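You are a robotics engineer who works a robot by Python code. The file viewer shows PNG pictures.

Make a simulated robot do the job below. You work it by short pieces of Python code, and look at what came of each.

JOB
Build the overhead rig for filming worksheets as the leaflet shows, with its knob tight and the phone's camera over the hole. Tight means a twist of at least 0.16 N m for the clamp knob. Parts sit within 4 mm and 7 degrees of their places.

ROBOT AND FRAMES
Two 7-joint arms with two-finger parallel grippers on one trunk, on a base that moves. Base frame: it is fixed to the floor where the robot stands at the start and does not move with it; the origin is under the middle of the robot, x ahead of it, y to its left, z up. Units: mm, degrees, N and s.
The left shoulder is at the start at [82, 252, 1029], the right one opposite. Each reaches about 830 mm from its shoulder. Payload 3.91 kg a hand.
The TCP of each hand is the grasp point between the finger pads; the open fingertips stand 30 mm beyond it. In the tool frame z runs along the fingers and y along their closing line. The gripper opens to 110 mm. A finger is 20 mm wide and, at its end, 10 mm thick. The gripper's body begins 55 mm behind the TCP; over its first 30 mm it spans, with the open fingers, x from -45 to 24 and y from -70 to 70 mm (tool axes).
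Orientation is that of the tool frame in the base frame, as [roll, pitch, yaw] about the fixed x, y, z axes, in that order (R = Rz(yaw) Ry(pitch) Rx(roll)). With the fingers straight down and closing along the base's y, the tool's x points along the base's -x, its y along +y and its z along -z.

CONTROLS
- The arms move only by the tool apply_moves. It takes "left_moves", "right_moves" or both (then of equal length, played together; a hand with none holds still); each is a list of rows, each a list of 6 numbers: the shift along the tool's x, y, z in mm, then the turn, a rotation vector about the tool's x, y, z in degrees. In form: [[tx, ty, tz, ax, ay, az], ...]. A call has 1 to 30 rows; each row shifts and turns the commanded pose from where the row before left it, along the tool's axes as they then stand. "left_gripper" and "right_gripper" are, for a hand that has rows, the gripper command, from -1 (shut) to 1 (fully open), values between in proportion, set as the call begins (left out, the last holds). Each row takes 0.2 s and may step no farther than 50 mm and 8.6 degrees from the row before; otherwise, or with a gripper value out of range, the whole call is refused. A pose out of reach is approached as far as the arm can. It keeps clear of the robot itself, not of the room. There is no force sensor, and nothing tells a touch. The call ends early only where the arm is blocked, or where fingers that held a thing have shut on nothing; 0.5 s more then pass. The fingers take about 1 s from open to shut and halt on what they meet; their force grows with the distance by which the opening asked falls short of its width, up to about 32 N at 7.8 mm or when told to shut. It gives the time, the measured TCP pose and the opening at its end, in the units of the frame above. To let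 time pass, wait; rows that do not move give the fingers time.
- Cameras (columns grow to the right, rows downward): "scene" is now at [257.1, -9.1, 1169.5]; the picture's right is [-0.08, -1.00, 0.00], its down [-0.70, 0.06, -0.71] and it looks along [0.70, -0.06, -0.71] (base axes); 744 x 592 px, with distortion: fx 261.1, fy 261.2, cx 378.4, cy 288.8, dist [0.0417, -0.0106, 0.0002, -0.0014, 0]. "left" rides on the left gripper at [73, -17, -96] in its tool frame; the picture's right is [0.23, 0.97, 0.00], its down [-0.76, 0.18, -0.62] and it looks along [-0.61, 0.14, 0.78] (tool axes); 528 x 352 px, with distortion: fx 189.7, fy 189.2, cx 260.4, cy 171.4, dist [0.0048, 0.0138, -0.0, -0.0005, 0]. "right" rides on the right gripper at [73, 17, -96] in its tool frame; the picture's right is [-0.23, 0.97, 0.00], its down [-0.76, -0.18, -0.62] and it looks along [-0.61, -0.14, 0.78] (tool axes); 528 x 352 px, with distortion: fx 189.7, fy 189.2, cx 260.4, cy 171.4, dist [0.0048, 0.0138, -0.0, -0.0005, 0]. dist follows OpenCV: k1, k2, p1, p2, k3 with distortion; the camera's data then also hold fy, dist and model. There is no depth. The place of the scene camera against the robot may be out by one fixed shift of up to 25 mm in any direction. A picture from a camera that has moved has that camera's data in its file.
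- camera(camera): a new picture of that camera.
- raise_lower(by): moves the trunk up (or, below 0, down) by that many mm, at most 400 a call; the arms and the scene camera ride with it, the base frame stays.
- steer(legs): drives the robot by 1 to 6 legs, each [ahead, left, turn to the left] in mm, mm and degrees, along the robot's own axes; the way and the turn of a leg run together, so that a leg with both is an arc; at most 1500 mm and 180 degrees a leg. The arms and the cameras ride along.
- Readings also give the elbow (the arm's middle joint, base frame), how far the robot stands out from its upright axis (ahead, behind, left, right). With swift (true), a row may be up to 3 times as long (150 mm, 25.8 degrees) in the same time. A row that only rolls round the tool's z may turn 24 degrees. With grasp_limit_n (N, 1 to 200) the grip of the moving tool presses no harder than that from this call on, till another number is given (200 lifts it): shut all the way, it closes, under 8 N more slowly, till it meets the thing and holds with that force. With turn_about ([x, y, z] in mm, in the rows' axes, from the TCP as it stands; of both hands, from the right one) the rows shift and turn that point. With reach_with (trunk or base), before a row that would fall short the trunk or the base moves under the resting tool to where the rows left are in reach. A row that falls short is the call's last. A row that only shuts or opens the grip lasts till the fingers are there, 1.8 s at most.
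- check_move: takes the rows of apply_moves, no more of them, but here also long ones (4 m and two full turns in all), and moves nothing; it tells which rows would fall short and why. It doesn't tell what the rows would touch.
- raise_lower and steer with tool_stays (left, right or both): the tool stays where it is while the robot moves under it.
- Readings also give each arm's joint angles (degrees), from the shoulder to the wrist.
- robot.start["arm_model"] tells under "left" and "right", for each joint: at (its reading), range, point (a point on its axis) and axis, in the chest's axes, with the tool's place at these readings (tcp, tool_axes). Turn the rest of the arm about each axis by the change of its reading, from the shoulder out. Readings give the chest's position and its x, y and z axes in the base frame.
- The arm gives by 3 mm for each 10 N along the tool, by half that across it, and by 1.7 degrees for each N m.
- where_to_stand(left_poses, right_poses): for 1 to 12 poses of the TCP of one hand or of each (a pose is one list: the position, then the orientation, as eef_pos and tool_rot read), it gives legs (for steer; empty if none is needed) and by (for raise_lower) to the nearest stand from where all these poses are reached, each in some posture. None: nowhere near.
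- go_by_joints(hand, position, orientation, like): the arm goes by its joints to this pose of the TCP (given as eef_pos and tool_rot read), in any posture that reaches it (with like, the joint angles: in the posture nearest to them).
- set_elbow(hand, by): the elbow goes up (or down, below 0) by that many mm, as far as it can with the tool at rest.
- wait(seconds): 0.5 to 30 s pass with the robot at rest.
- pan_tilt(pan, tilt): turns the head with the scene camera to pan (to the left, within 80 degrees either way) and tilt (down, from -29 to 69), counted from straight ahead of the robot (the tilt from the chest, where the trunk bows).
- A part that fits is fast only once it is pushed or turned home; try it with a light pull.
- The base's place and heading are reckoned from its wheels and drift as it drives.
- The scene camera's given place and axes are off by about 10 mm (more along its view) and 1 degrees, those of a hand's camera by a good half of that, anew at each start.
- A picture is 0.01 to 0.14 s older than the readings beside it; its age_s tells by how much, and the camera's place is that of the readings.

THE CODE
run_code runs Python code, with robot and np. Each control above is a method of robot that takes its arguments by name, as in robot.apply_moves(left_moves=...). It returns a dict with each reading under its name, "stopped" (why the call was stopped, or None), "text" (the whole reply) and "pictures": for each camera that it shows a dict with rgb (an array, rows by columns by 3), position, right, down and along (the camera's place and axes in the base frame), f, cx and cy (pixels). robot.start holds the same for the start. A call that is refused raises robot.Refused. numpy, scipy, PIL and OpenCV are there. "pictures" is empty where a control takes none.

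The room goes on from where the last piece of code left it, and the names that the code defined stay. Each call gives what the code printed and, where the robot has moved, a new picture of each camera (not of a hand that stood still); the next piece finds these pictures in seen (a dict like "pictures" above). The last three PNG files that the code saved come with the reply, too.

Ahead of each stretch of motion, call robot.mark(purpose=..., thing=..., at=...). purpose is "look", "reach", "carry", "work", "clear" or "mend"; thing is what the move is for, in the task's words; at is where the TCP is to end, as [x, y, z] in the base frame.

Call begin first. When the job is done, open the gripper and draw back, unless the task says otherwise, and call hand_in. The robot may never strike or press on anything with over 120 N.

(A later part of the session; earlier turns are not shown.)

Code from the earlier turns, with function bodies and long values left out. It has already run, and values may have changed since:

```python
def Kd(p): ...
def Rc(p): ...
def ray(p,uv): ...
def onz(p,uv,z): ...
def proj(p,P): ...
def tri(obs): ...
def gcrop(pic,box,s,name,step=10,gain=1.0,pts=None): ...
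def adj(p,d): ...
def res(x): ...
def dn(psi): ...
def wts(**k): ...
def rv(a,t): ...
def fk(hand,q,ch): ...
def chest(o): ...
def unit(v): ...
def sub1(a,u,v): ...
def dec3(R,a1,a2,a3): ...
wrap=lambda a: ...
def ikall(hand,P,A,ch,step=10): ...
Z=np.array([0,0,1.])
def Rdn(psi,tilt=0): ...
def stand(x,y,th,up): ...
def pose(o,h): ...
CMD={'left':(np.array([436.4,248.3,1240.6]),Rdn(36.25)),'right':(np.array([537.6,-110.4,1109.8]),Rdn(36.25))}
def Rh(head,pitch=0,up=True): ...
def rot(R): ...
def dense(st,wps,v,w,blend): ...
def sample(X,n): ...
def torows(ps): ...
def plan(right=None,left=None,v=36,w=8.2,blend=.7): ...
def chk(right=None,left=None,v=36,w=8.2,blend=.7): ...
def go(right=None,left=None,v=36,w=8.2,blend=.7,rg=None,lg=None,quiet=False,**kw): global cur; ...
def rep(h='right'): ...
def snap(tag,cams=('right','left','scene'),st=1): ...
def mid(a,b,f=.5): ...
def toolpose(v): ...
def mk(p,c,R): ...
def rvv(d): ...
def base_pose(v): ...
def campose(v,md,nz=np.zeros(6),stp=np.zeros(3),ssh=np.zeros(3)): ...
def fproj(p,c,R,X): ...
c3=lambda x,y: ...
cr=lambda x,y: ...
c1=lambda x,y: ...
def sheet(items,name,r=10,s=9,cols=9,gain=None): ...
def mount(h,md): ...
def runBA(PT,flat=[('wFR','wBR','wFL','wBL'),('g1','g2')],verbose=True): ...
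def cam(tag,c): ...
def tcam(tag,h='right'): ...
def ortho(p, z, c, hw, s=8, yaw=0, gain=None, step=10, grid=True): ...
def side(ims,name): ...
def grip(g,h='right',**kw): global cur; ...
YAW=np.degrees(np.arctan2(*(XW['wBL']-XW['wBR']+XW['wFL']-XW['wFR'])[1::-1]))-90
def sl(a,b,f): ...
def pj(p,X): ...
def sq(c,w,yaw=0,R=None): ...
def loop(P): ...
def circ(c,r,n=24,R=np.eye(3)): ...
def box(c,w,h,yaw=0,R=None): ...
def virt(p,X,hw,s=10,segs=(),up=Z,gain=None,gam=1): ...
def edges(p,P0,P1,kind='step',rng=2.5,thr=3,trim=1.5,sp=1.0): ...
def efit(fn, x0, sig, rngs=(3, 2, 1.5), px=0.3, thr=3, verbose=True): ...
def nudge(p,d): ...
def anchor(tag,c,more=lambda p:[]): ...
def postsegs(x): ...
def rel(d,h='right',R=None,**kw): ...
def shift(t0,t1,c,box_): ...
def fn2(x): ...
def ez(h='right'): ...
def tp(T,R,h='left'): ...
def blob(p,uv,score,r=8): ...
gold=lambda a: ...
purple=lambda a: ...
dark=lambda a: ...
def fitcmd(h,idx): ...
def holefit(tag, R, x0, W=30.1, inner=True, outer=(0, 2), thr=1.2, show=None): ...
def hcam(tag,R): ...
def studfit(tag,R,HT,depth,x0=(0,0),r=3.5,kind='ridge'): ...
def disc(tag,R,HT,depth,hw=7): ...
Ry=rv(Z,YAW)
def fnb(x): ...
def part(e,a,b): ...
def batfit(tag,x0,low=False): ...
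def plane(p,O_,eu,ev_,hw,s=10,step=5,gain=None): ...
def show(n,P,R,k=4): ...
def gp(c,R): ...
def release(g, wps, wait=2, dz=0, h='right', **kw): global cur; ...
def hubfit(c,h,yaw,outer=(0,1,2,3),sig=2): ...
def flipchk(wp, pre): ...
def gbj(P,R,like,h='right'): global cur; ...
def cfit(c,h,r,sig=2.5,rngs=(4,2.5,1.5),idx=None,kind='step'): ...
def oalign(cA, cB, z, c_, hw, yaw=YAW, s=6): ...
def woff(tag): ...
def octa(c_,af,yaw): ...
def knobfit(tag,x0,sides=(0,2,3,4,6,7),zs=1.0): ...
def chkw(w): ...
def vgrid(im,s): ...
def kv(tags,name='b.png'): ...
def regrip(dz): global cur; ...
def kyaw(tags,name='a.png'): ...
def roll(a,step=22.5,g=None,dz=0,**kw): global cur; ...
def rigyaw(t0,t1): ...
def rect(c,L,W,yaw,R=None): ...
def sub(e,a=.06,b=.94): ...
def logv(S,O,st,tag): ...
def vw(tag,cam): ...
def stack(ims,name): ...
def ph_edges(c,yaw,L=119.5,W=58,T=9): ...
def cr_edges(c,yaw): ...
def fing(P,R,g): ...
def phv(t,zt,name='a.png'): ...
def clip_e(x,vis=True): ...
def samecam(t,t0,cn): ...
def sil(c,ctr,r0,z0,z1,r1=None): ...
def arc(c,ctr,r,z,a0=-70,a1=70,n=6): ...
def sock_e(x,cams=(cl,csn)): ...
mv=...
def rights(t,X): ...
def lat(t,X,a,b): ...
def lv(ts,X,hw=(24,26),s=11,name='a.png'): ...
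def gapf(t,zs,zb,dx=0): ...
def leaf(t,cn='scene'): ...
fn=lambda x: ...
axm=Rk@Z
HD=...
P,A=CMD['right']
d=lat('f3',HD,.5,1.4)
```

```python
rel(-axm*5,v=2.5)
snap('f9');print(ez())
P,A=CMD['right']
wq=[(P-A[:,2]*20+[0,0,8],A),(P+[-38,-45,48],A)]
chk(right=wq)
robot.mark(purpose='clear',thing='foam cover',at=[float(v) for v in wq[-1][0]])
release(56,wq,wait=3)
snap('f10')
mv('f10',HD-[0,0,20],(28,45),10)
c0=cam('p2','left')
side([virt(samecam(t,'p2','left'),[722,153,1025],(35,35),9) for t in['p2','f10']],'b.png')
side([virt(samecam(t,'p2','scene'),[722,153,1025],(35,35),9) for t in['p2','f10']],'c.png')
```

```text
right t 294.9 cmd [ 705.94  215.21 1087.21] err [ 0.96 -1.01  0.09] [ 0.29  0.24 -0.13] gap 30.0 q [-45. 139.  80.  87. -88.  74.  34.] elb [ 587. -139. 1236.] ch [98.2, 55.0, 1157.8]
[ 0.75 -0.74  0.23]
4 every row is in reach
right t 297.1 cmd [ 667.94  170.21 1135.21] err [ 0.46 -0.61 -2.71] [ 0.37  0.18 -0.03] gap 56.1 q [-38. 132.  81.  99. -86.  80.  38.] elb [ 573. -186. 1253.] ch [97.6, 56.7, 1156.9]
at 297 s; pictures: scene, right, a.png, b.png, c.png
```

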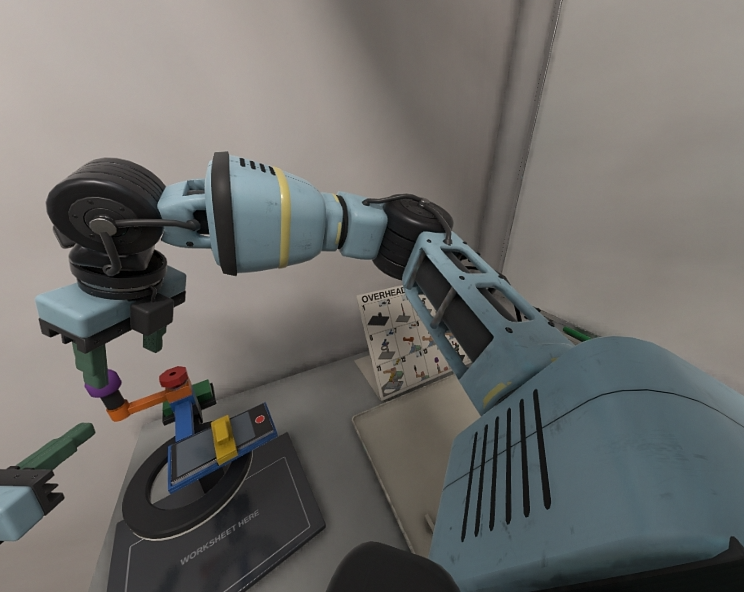

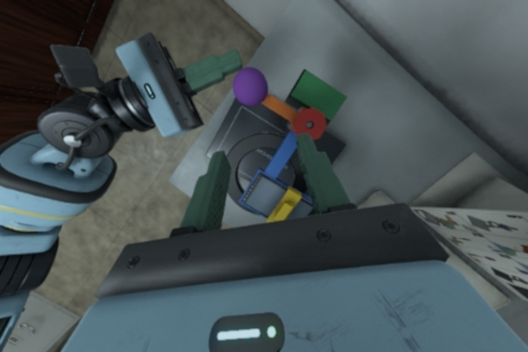

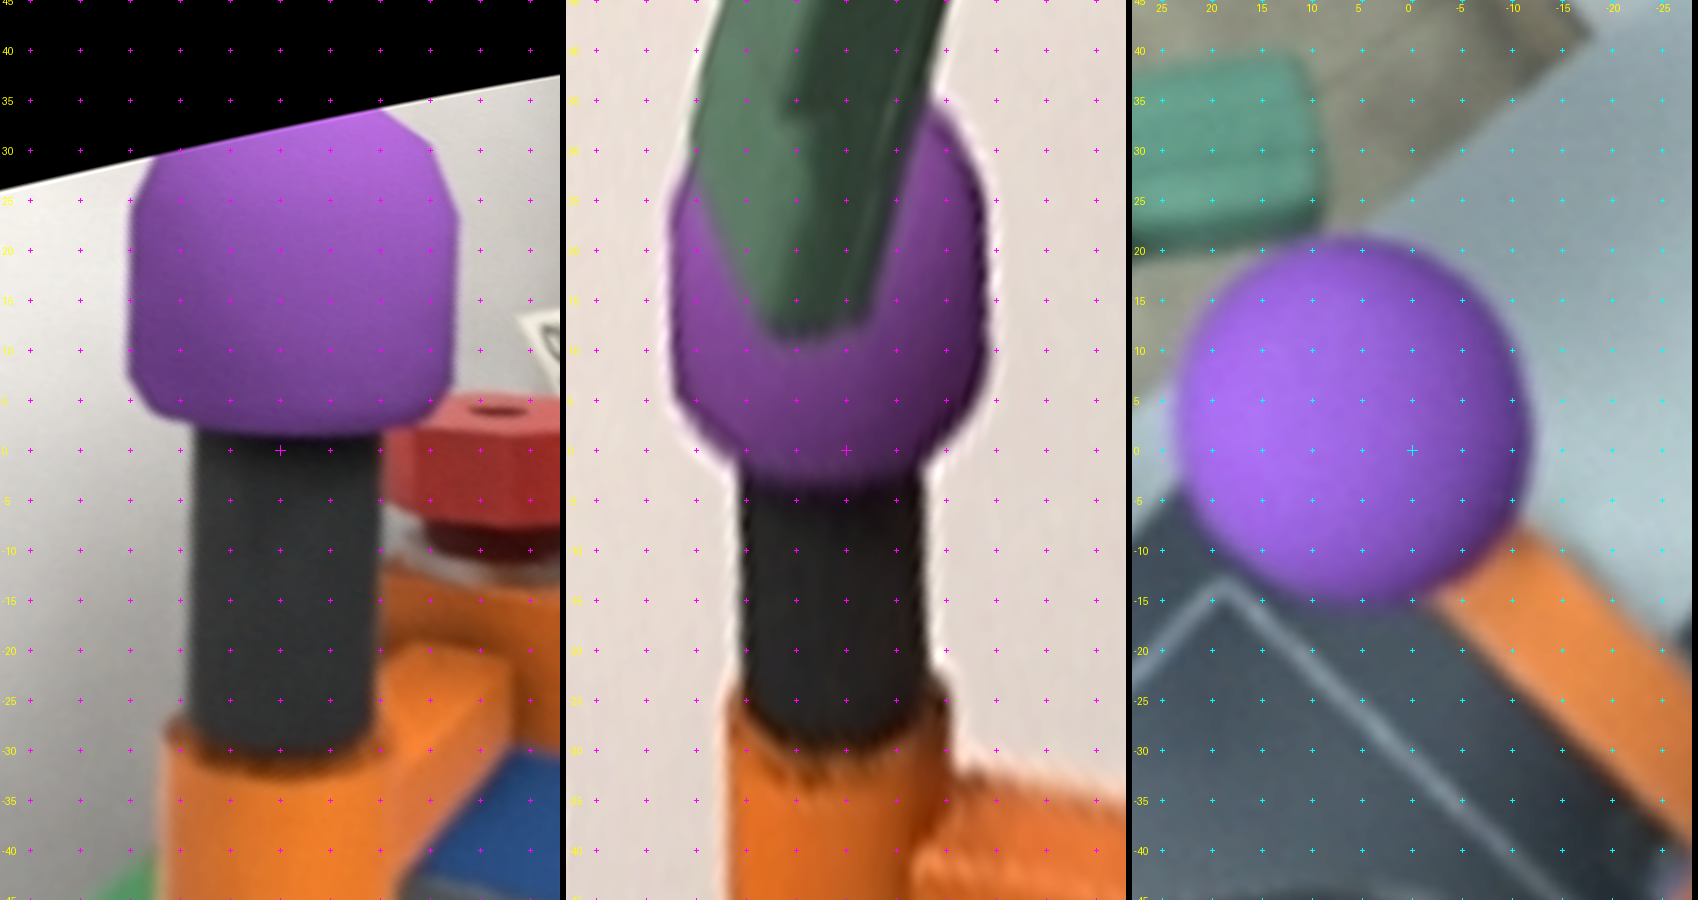

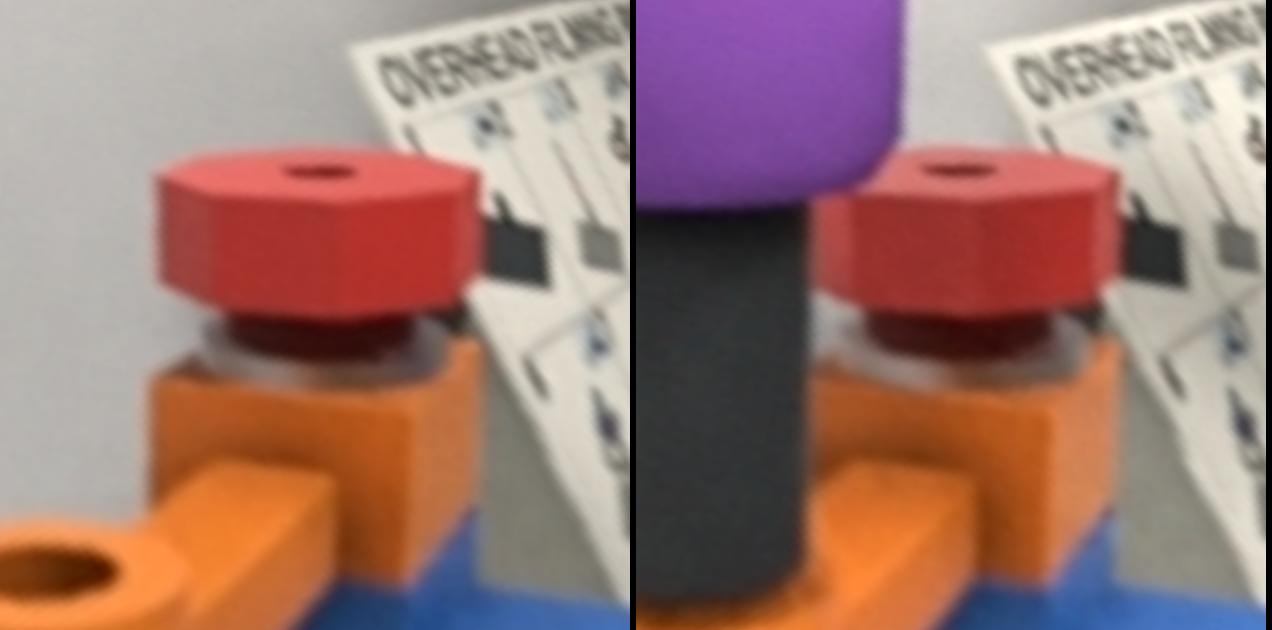

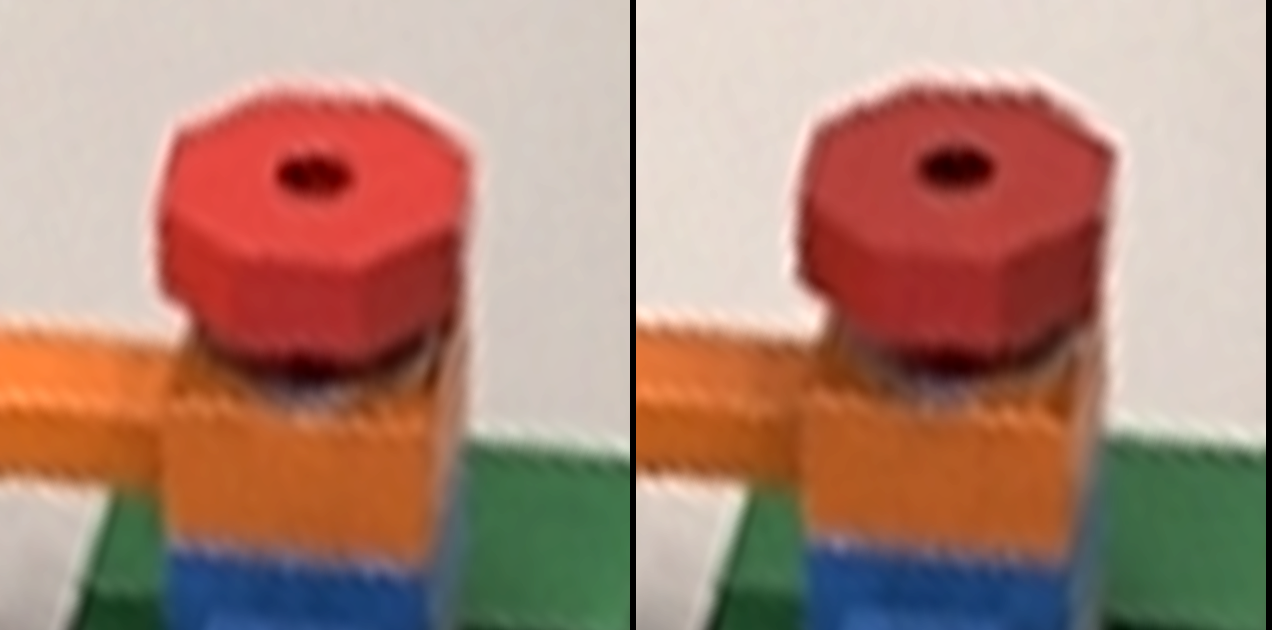

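```python
c=cam('f10','left')
O=np.array([722.,153,985])+Ry@[-40,10,0]
stack([plane(cam(t,'left'),O,-Ry[:,0],Z,(95,35),7) for t in['p2','f10']],'a.png')
virt(c,[722,153,960],(75,85),6,gam=.7).save('b.png')
ortho(cam('f10','right'),990,(660,130),(150,130),3.5,YAW,step=20).save('c.png')
```

```text
at 297 s; pictures: a.png, b.png, c.png
```

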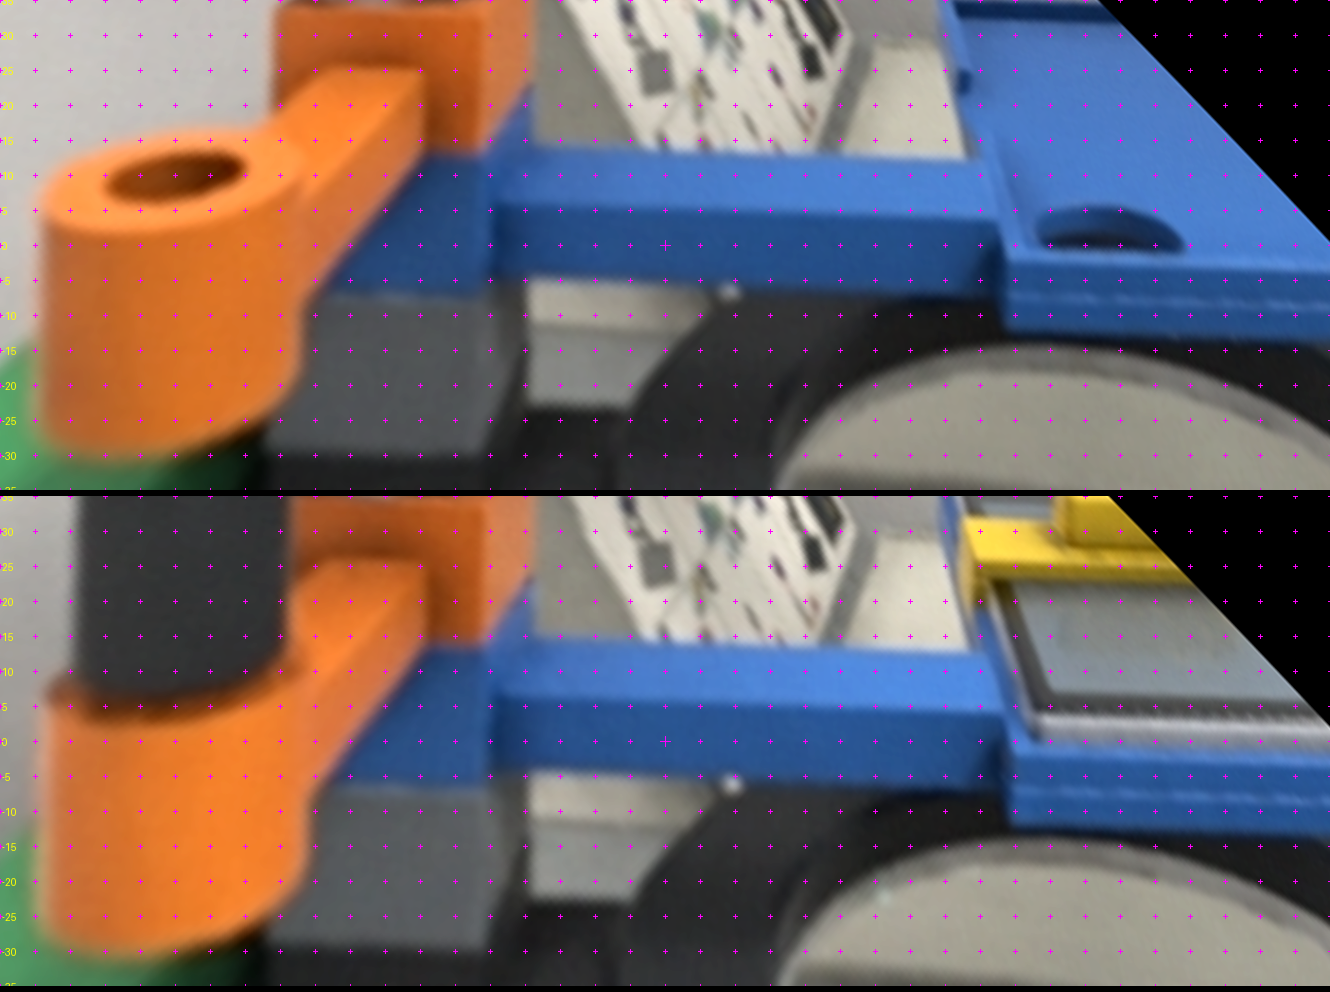

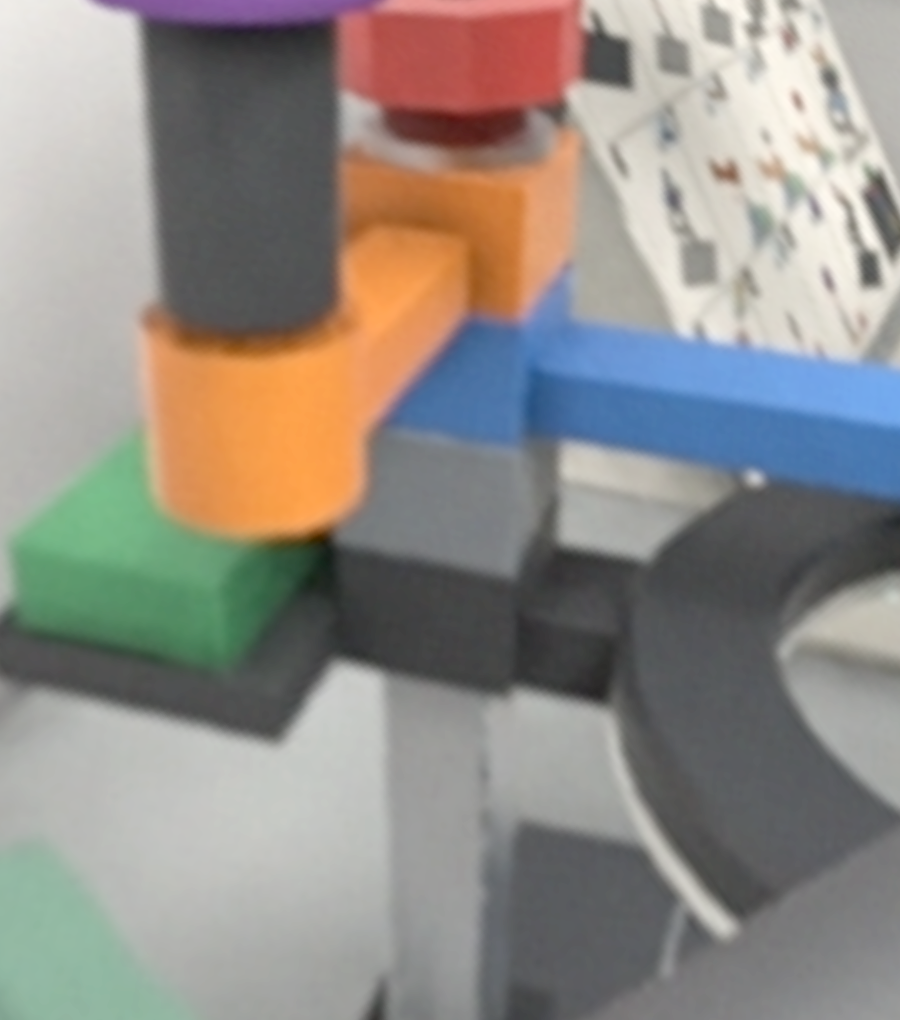

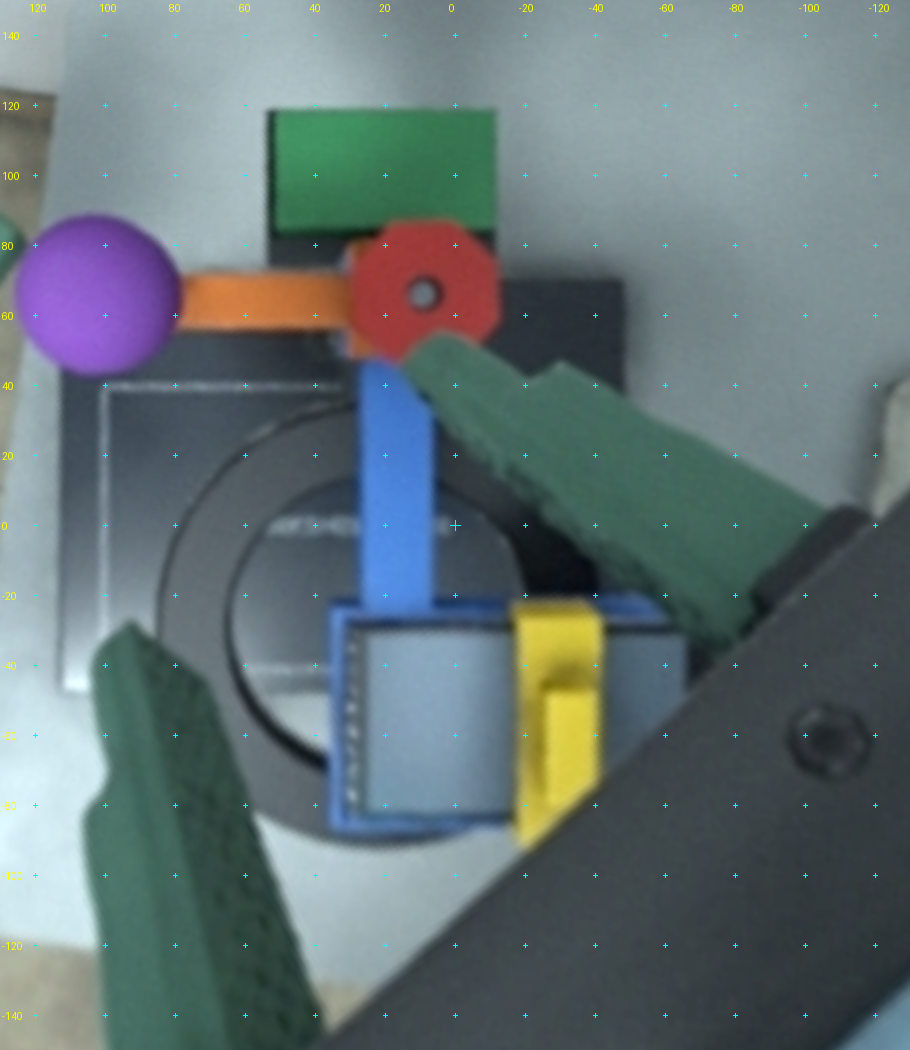

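```python
PLh,ALh=CMD['left'];P,A=CMD['right']
wl=[(PLh+[-130,105,0],ALh)];wr=[([560,-120,1120],A)]
chk(left=wl);chk(right=wr)
PS,n=plan(wr,wl,36,8.2,.7)
tx=robot.check_move(**{h+'_moves':torows(ps) for h,ps in PS.items()})['text'];print(tx[:300])
if tx.startswith('every row'):
    robot.mark(purpose='clear',thing='overhead rig',at=[560.,-120.,1120.])
    go(right=wr,left=wl,rg=80,lg=60)
    snap('e0')
    virt(cam('e0','scene'),[650,130,930],(170,190),3).save('a.png')
    virt(cam('e0','left'),[680,150,980],(150,130),3.5).save('b.png')
```

```text
6 every row is in reach
10 every row is in reach
every row is in reach
right t 299.8 cmd [ 560. -120. 1120.] err [-1.  -0.9 -0.8] [ 0.12  0.03 -0.35] gap 80.3 q [-23.  78.  88. 137. -76. 101.  25.] elb [ 434. -423. 1122.] ch [98.8, 54.9, 1155.7]
left t 299.8 cmd [580.27 392.24 984.77] err [-0.17  0.06 -1.77] [-0.07  0.16 -0.09] gap 59.3 q [ 80.  24. -58.  82. -74.  26. -50.] elb [111. 515. 977.] ch [98.8, 54.9, 1155.7]
at 300 s; pictures: scene, right, left, a.png, b.png
```

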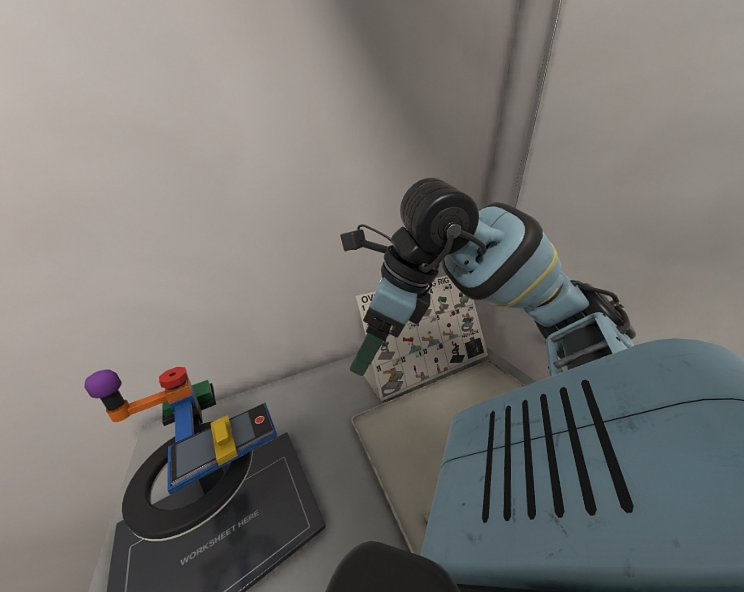

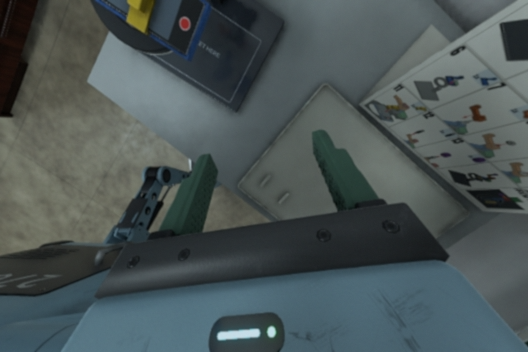

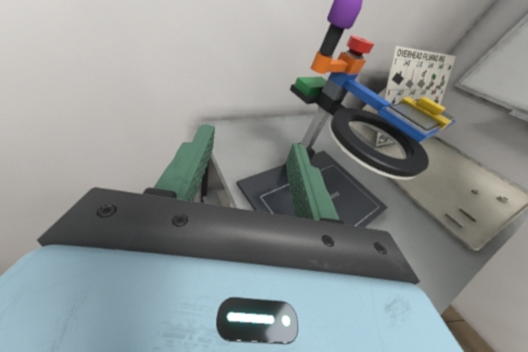

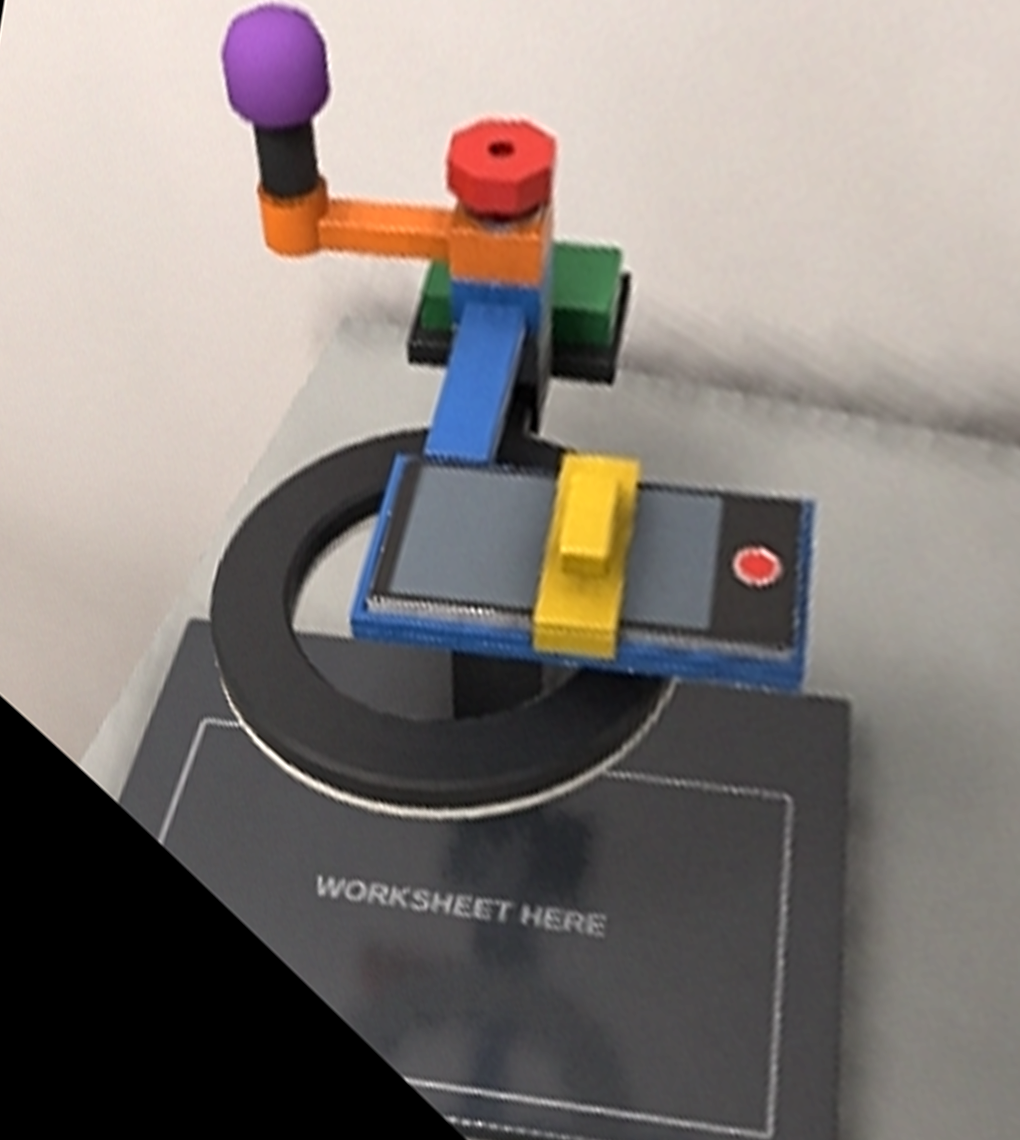

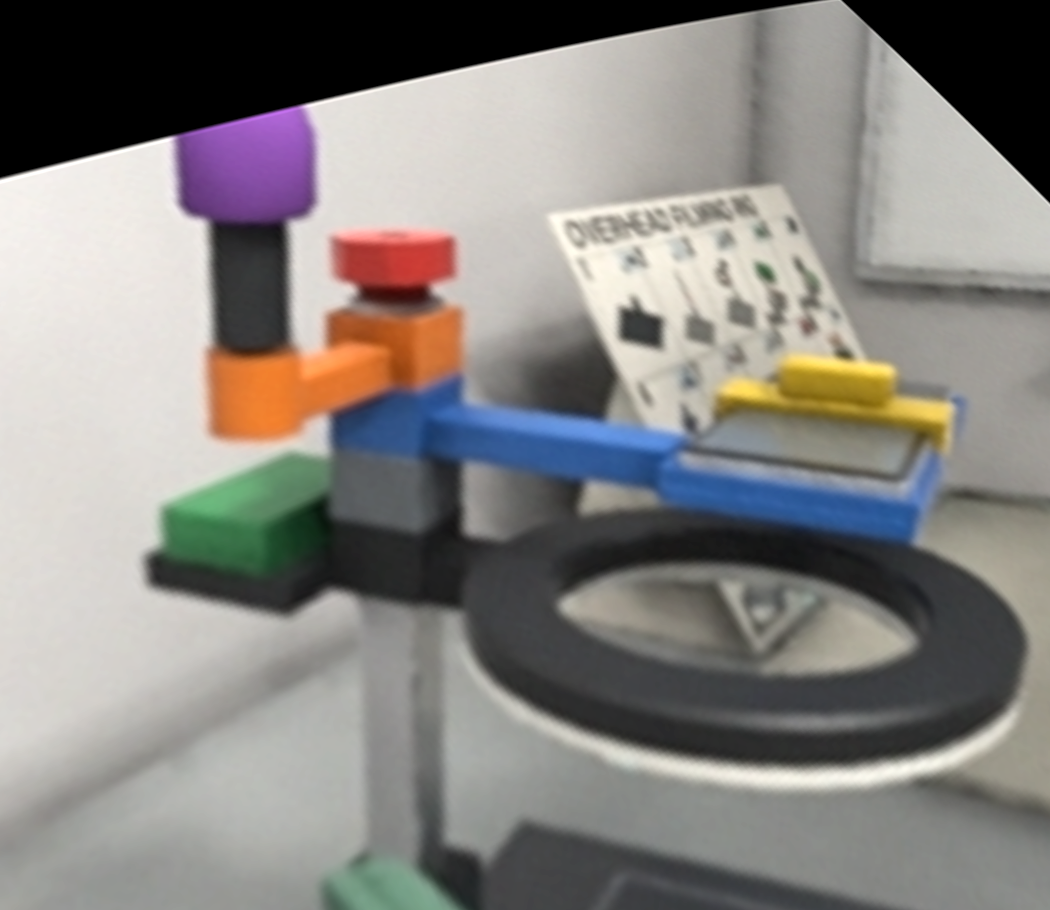

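```python
snap('e1')
c=cam('e1','left');X=onz(c,np.array([381.,139.]),754);print(X,onz(c,np.array([381.,139.]),935))
side([virt(cam('e0','left'),X,(110,90),2.4),virt(c,X,(110,90),2.4),virt(cam('e1','scene'),X,(110,90),2.4),virt(cam('e1','right'),X,(110,90),2.4)],'a.png')
c=cam('e1','right');virt(c,[775,-400,820],(190,110),3.2).save('b.png')
```

```text
[ 763.24 -307.56  754.  ] [618.42 121.15 935.  ]
at 300 s; pictures: b.png
```

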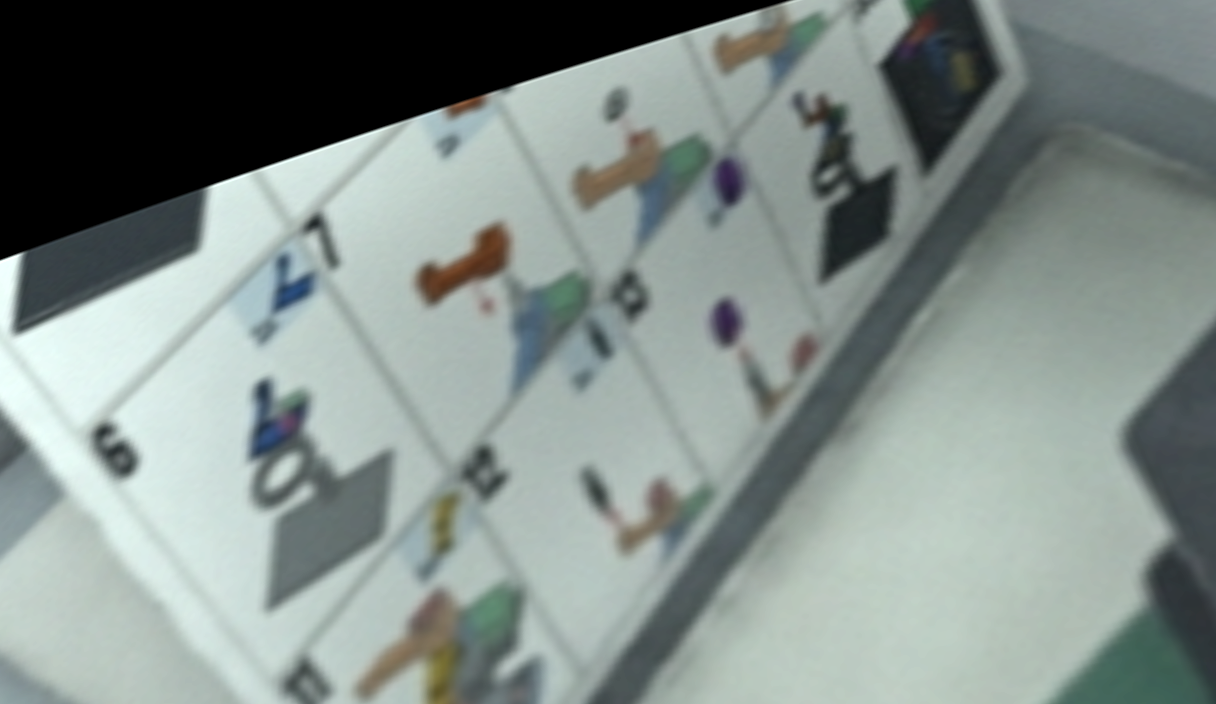

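Request:
hand_in()

```text
Handed in.
```

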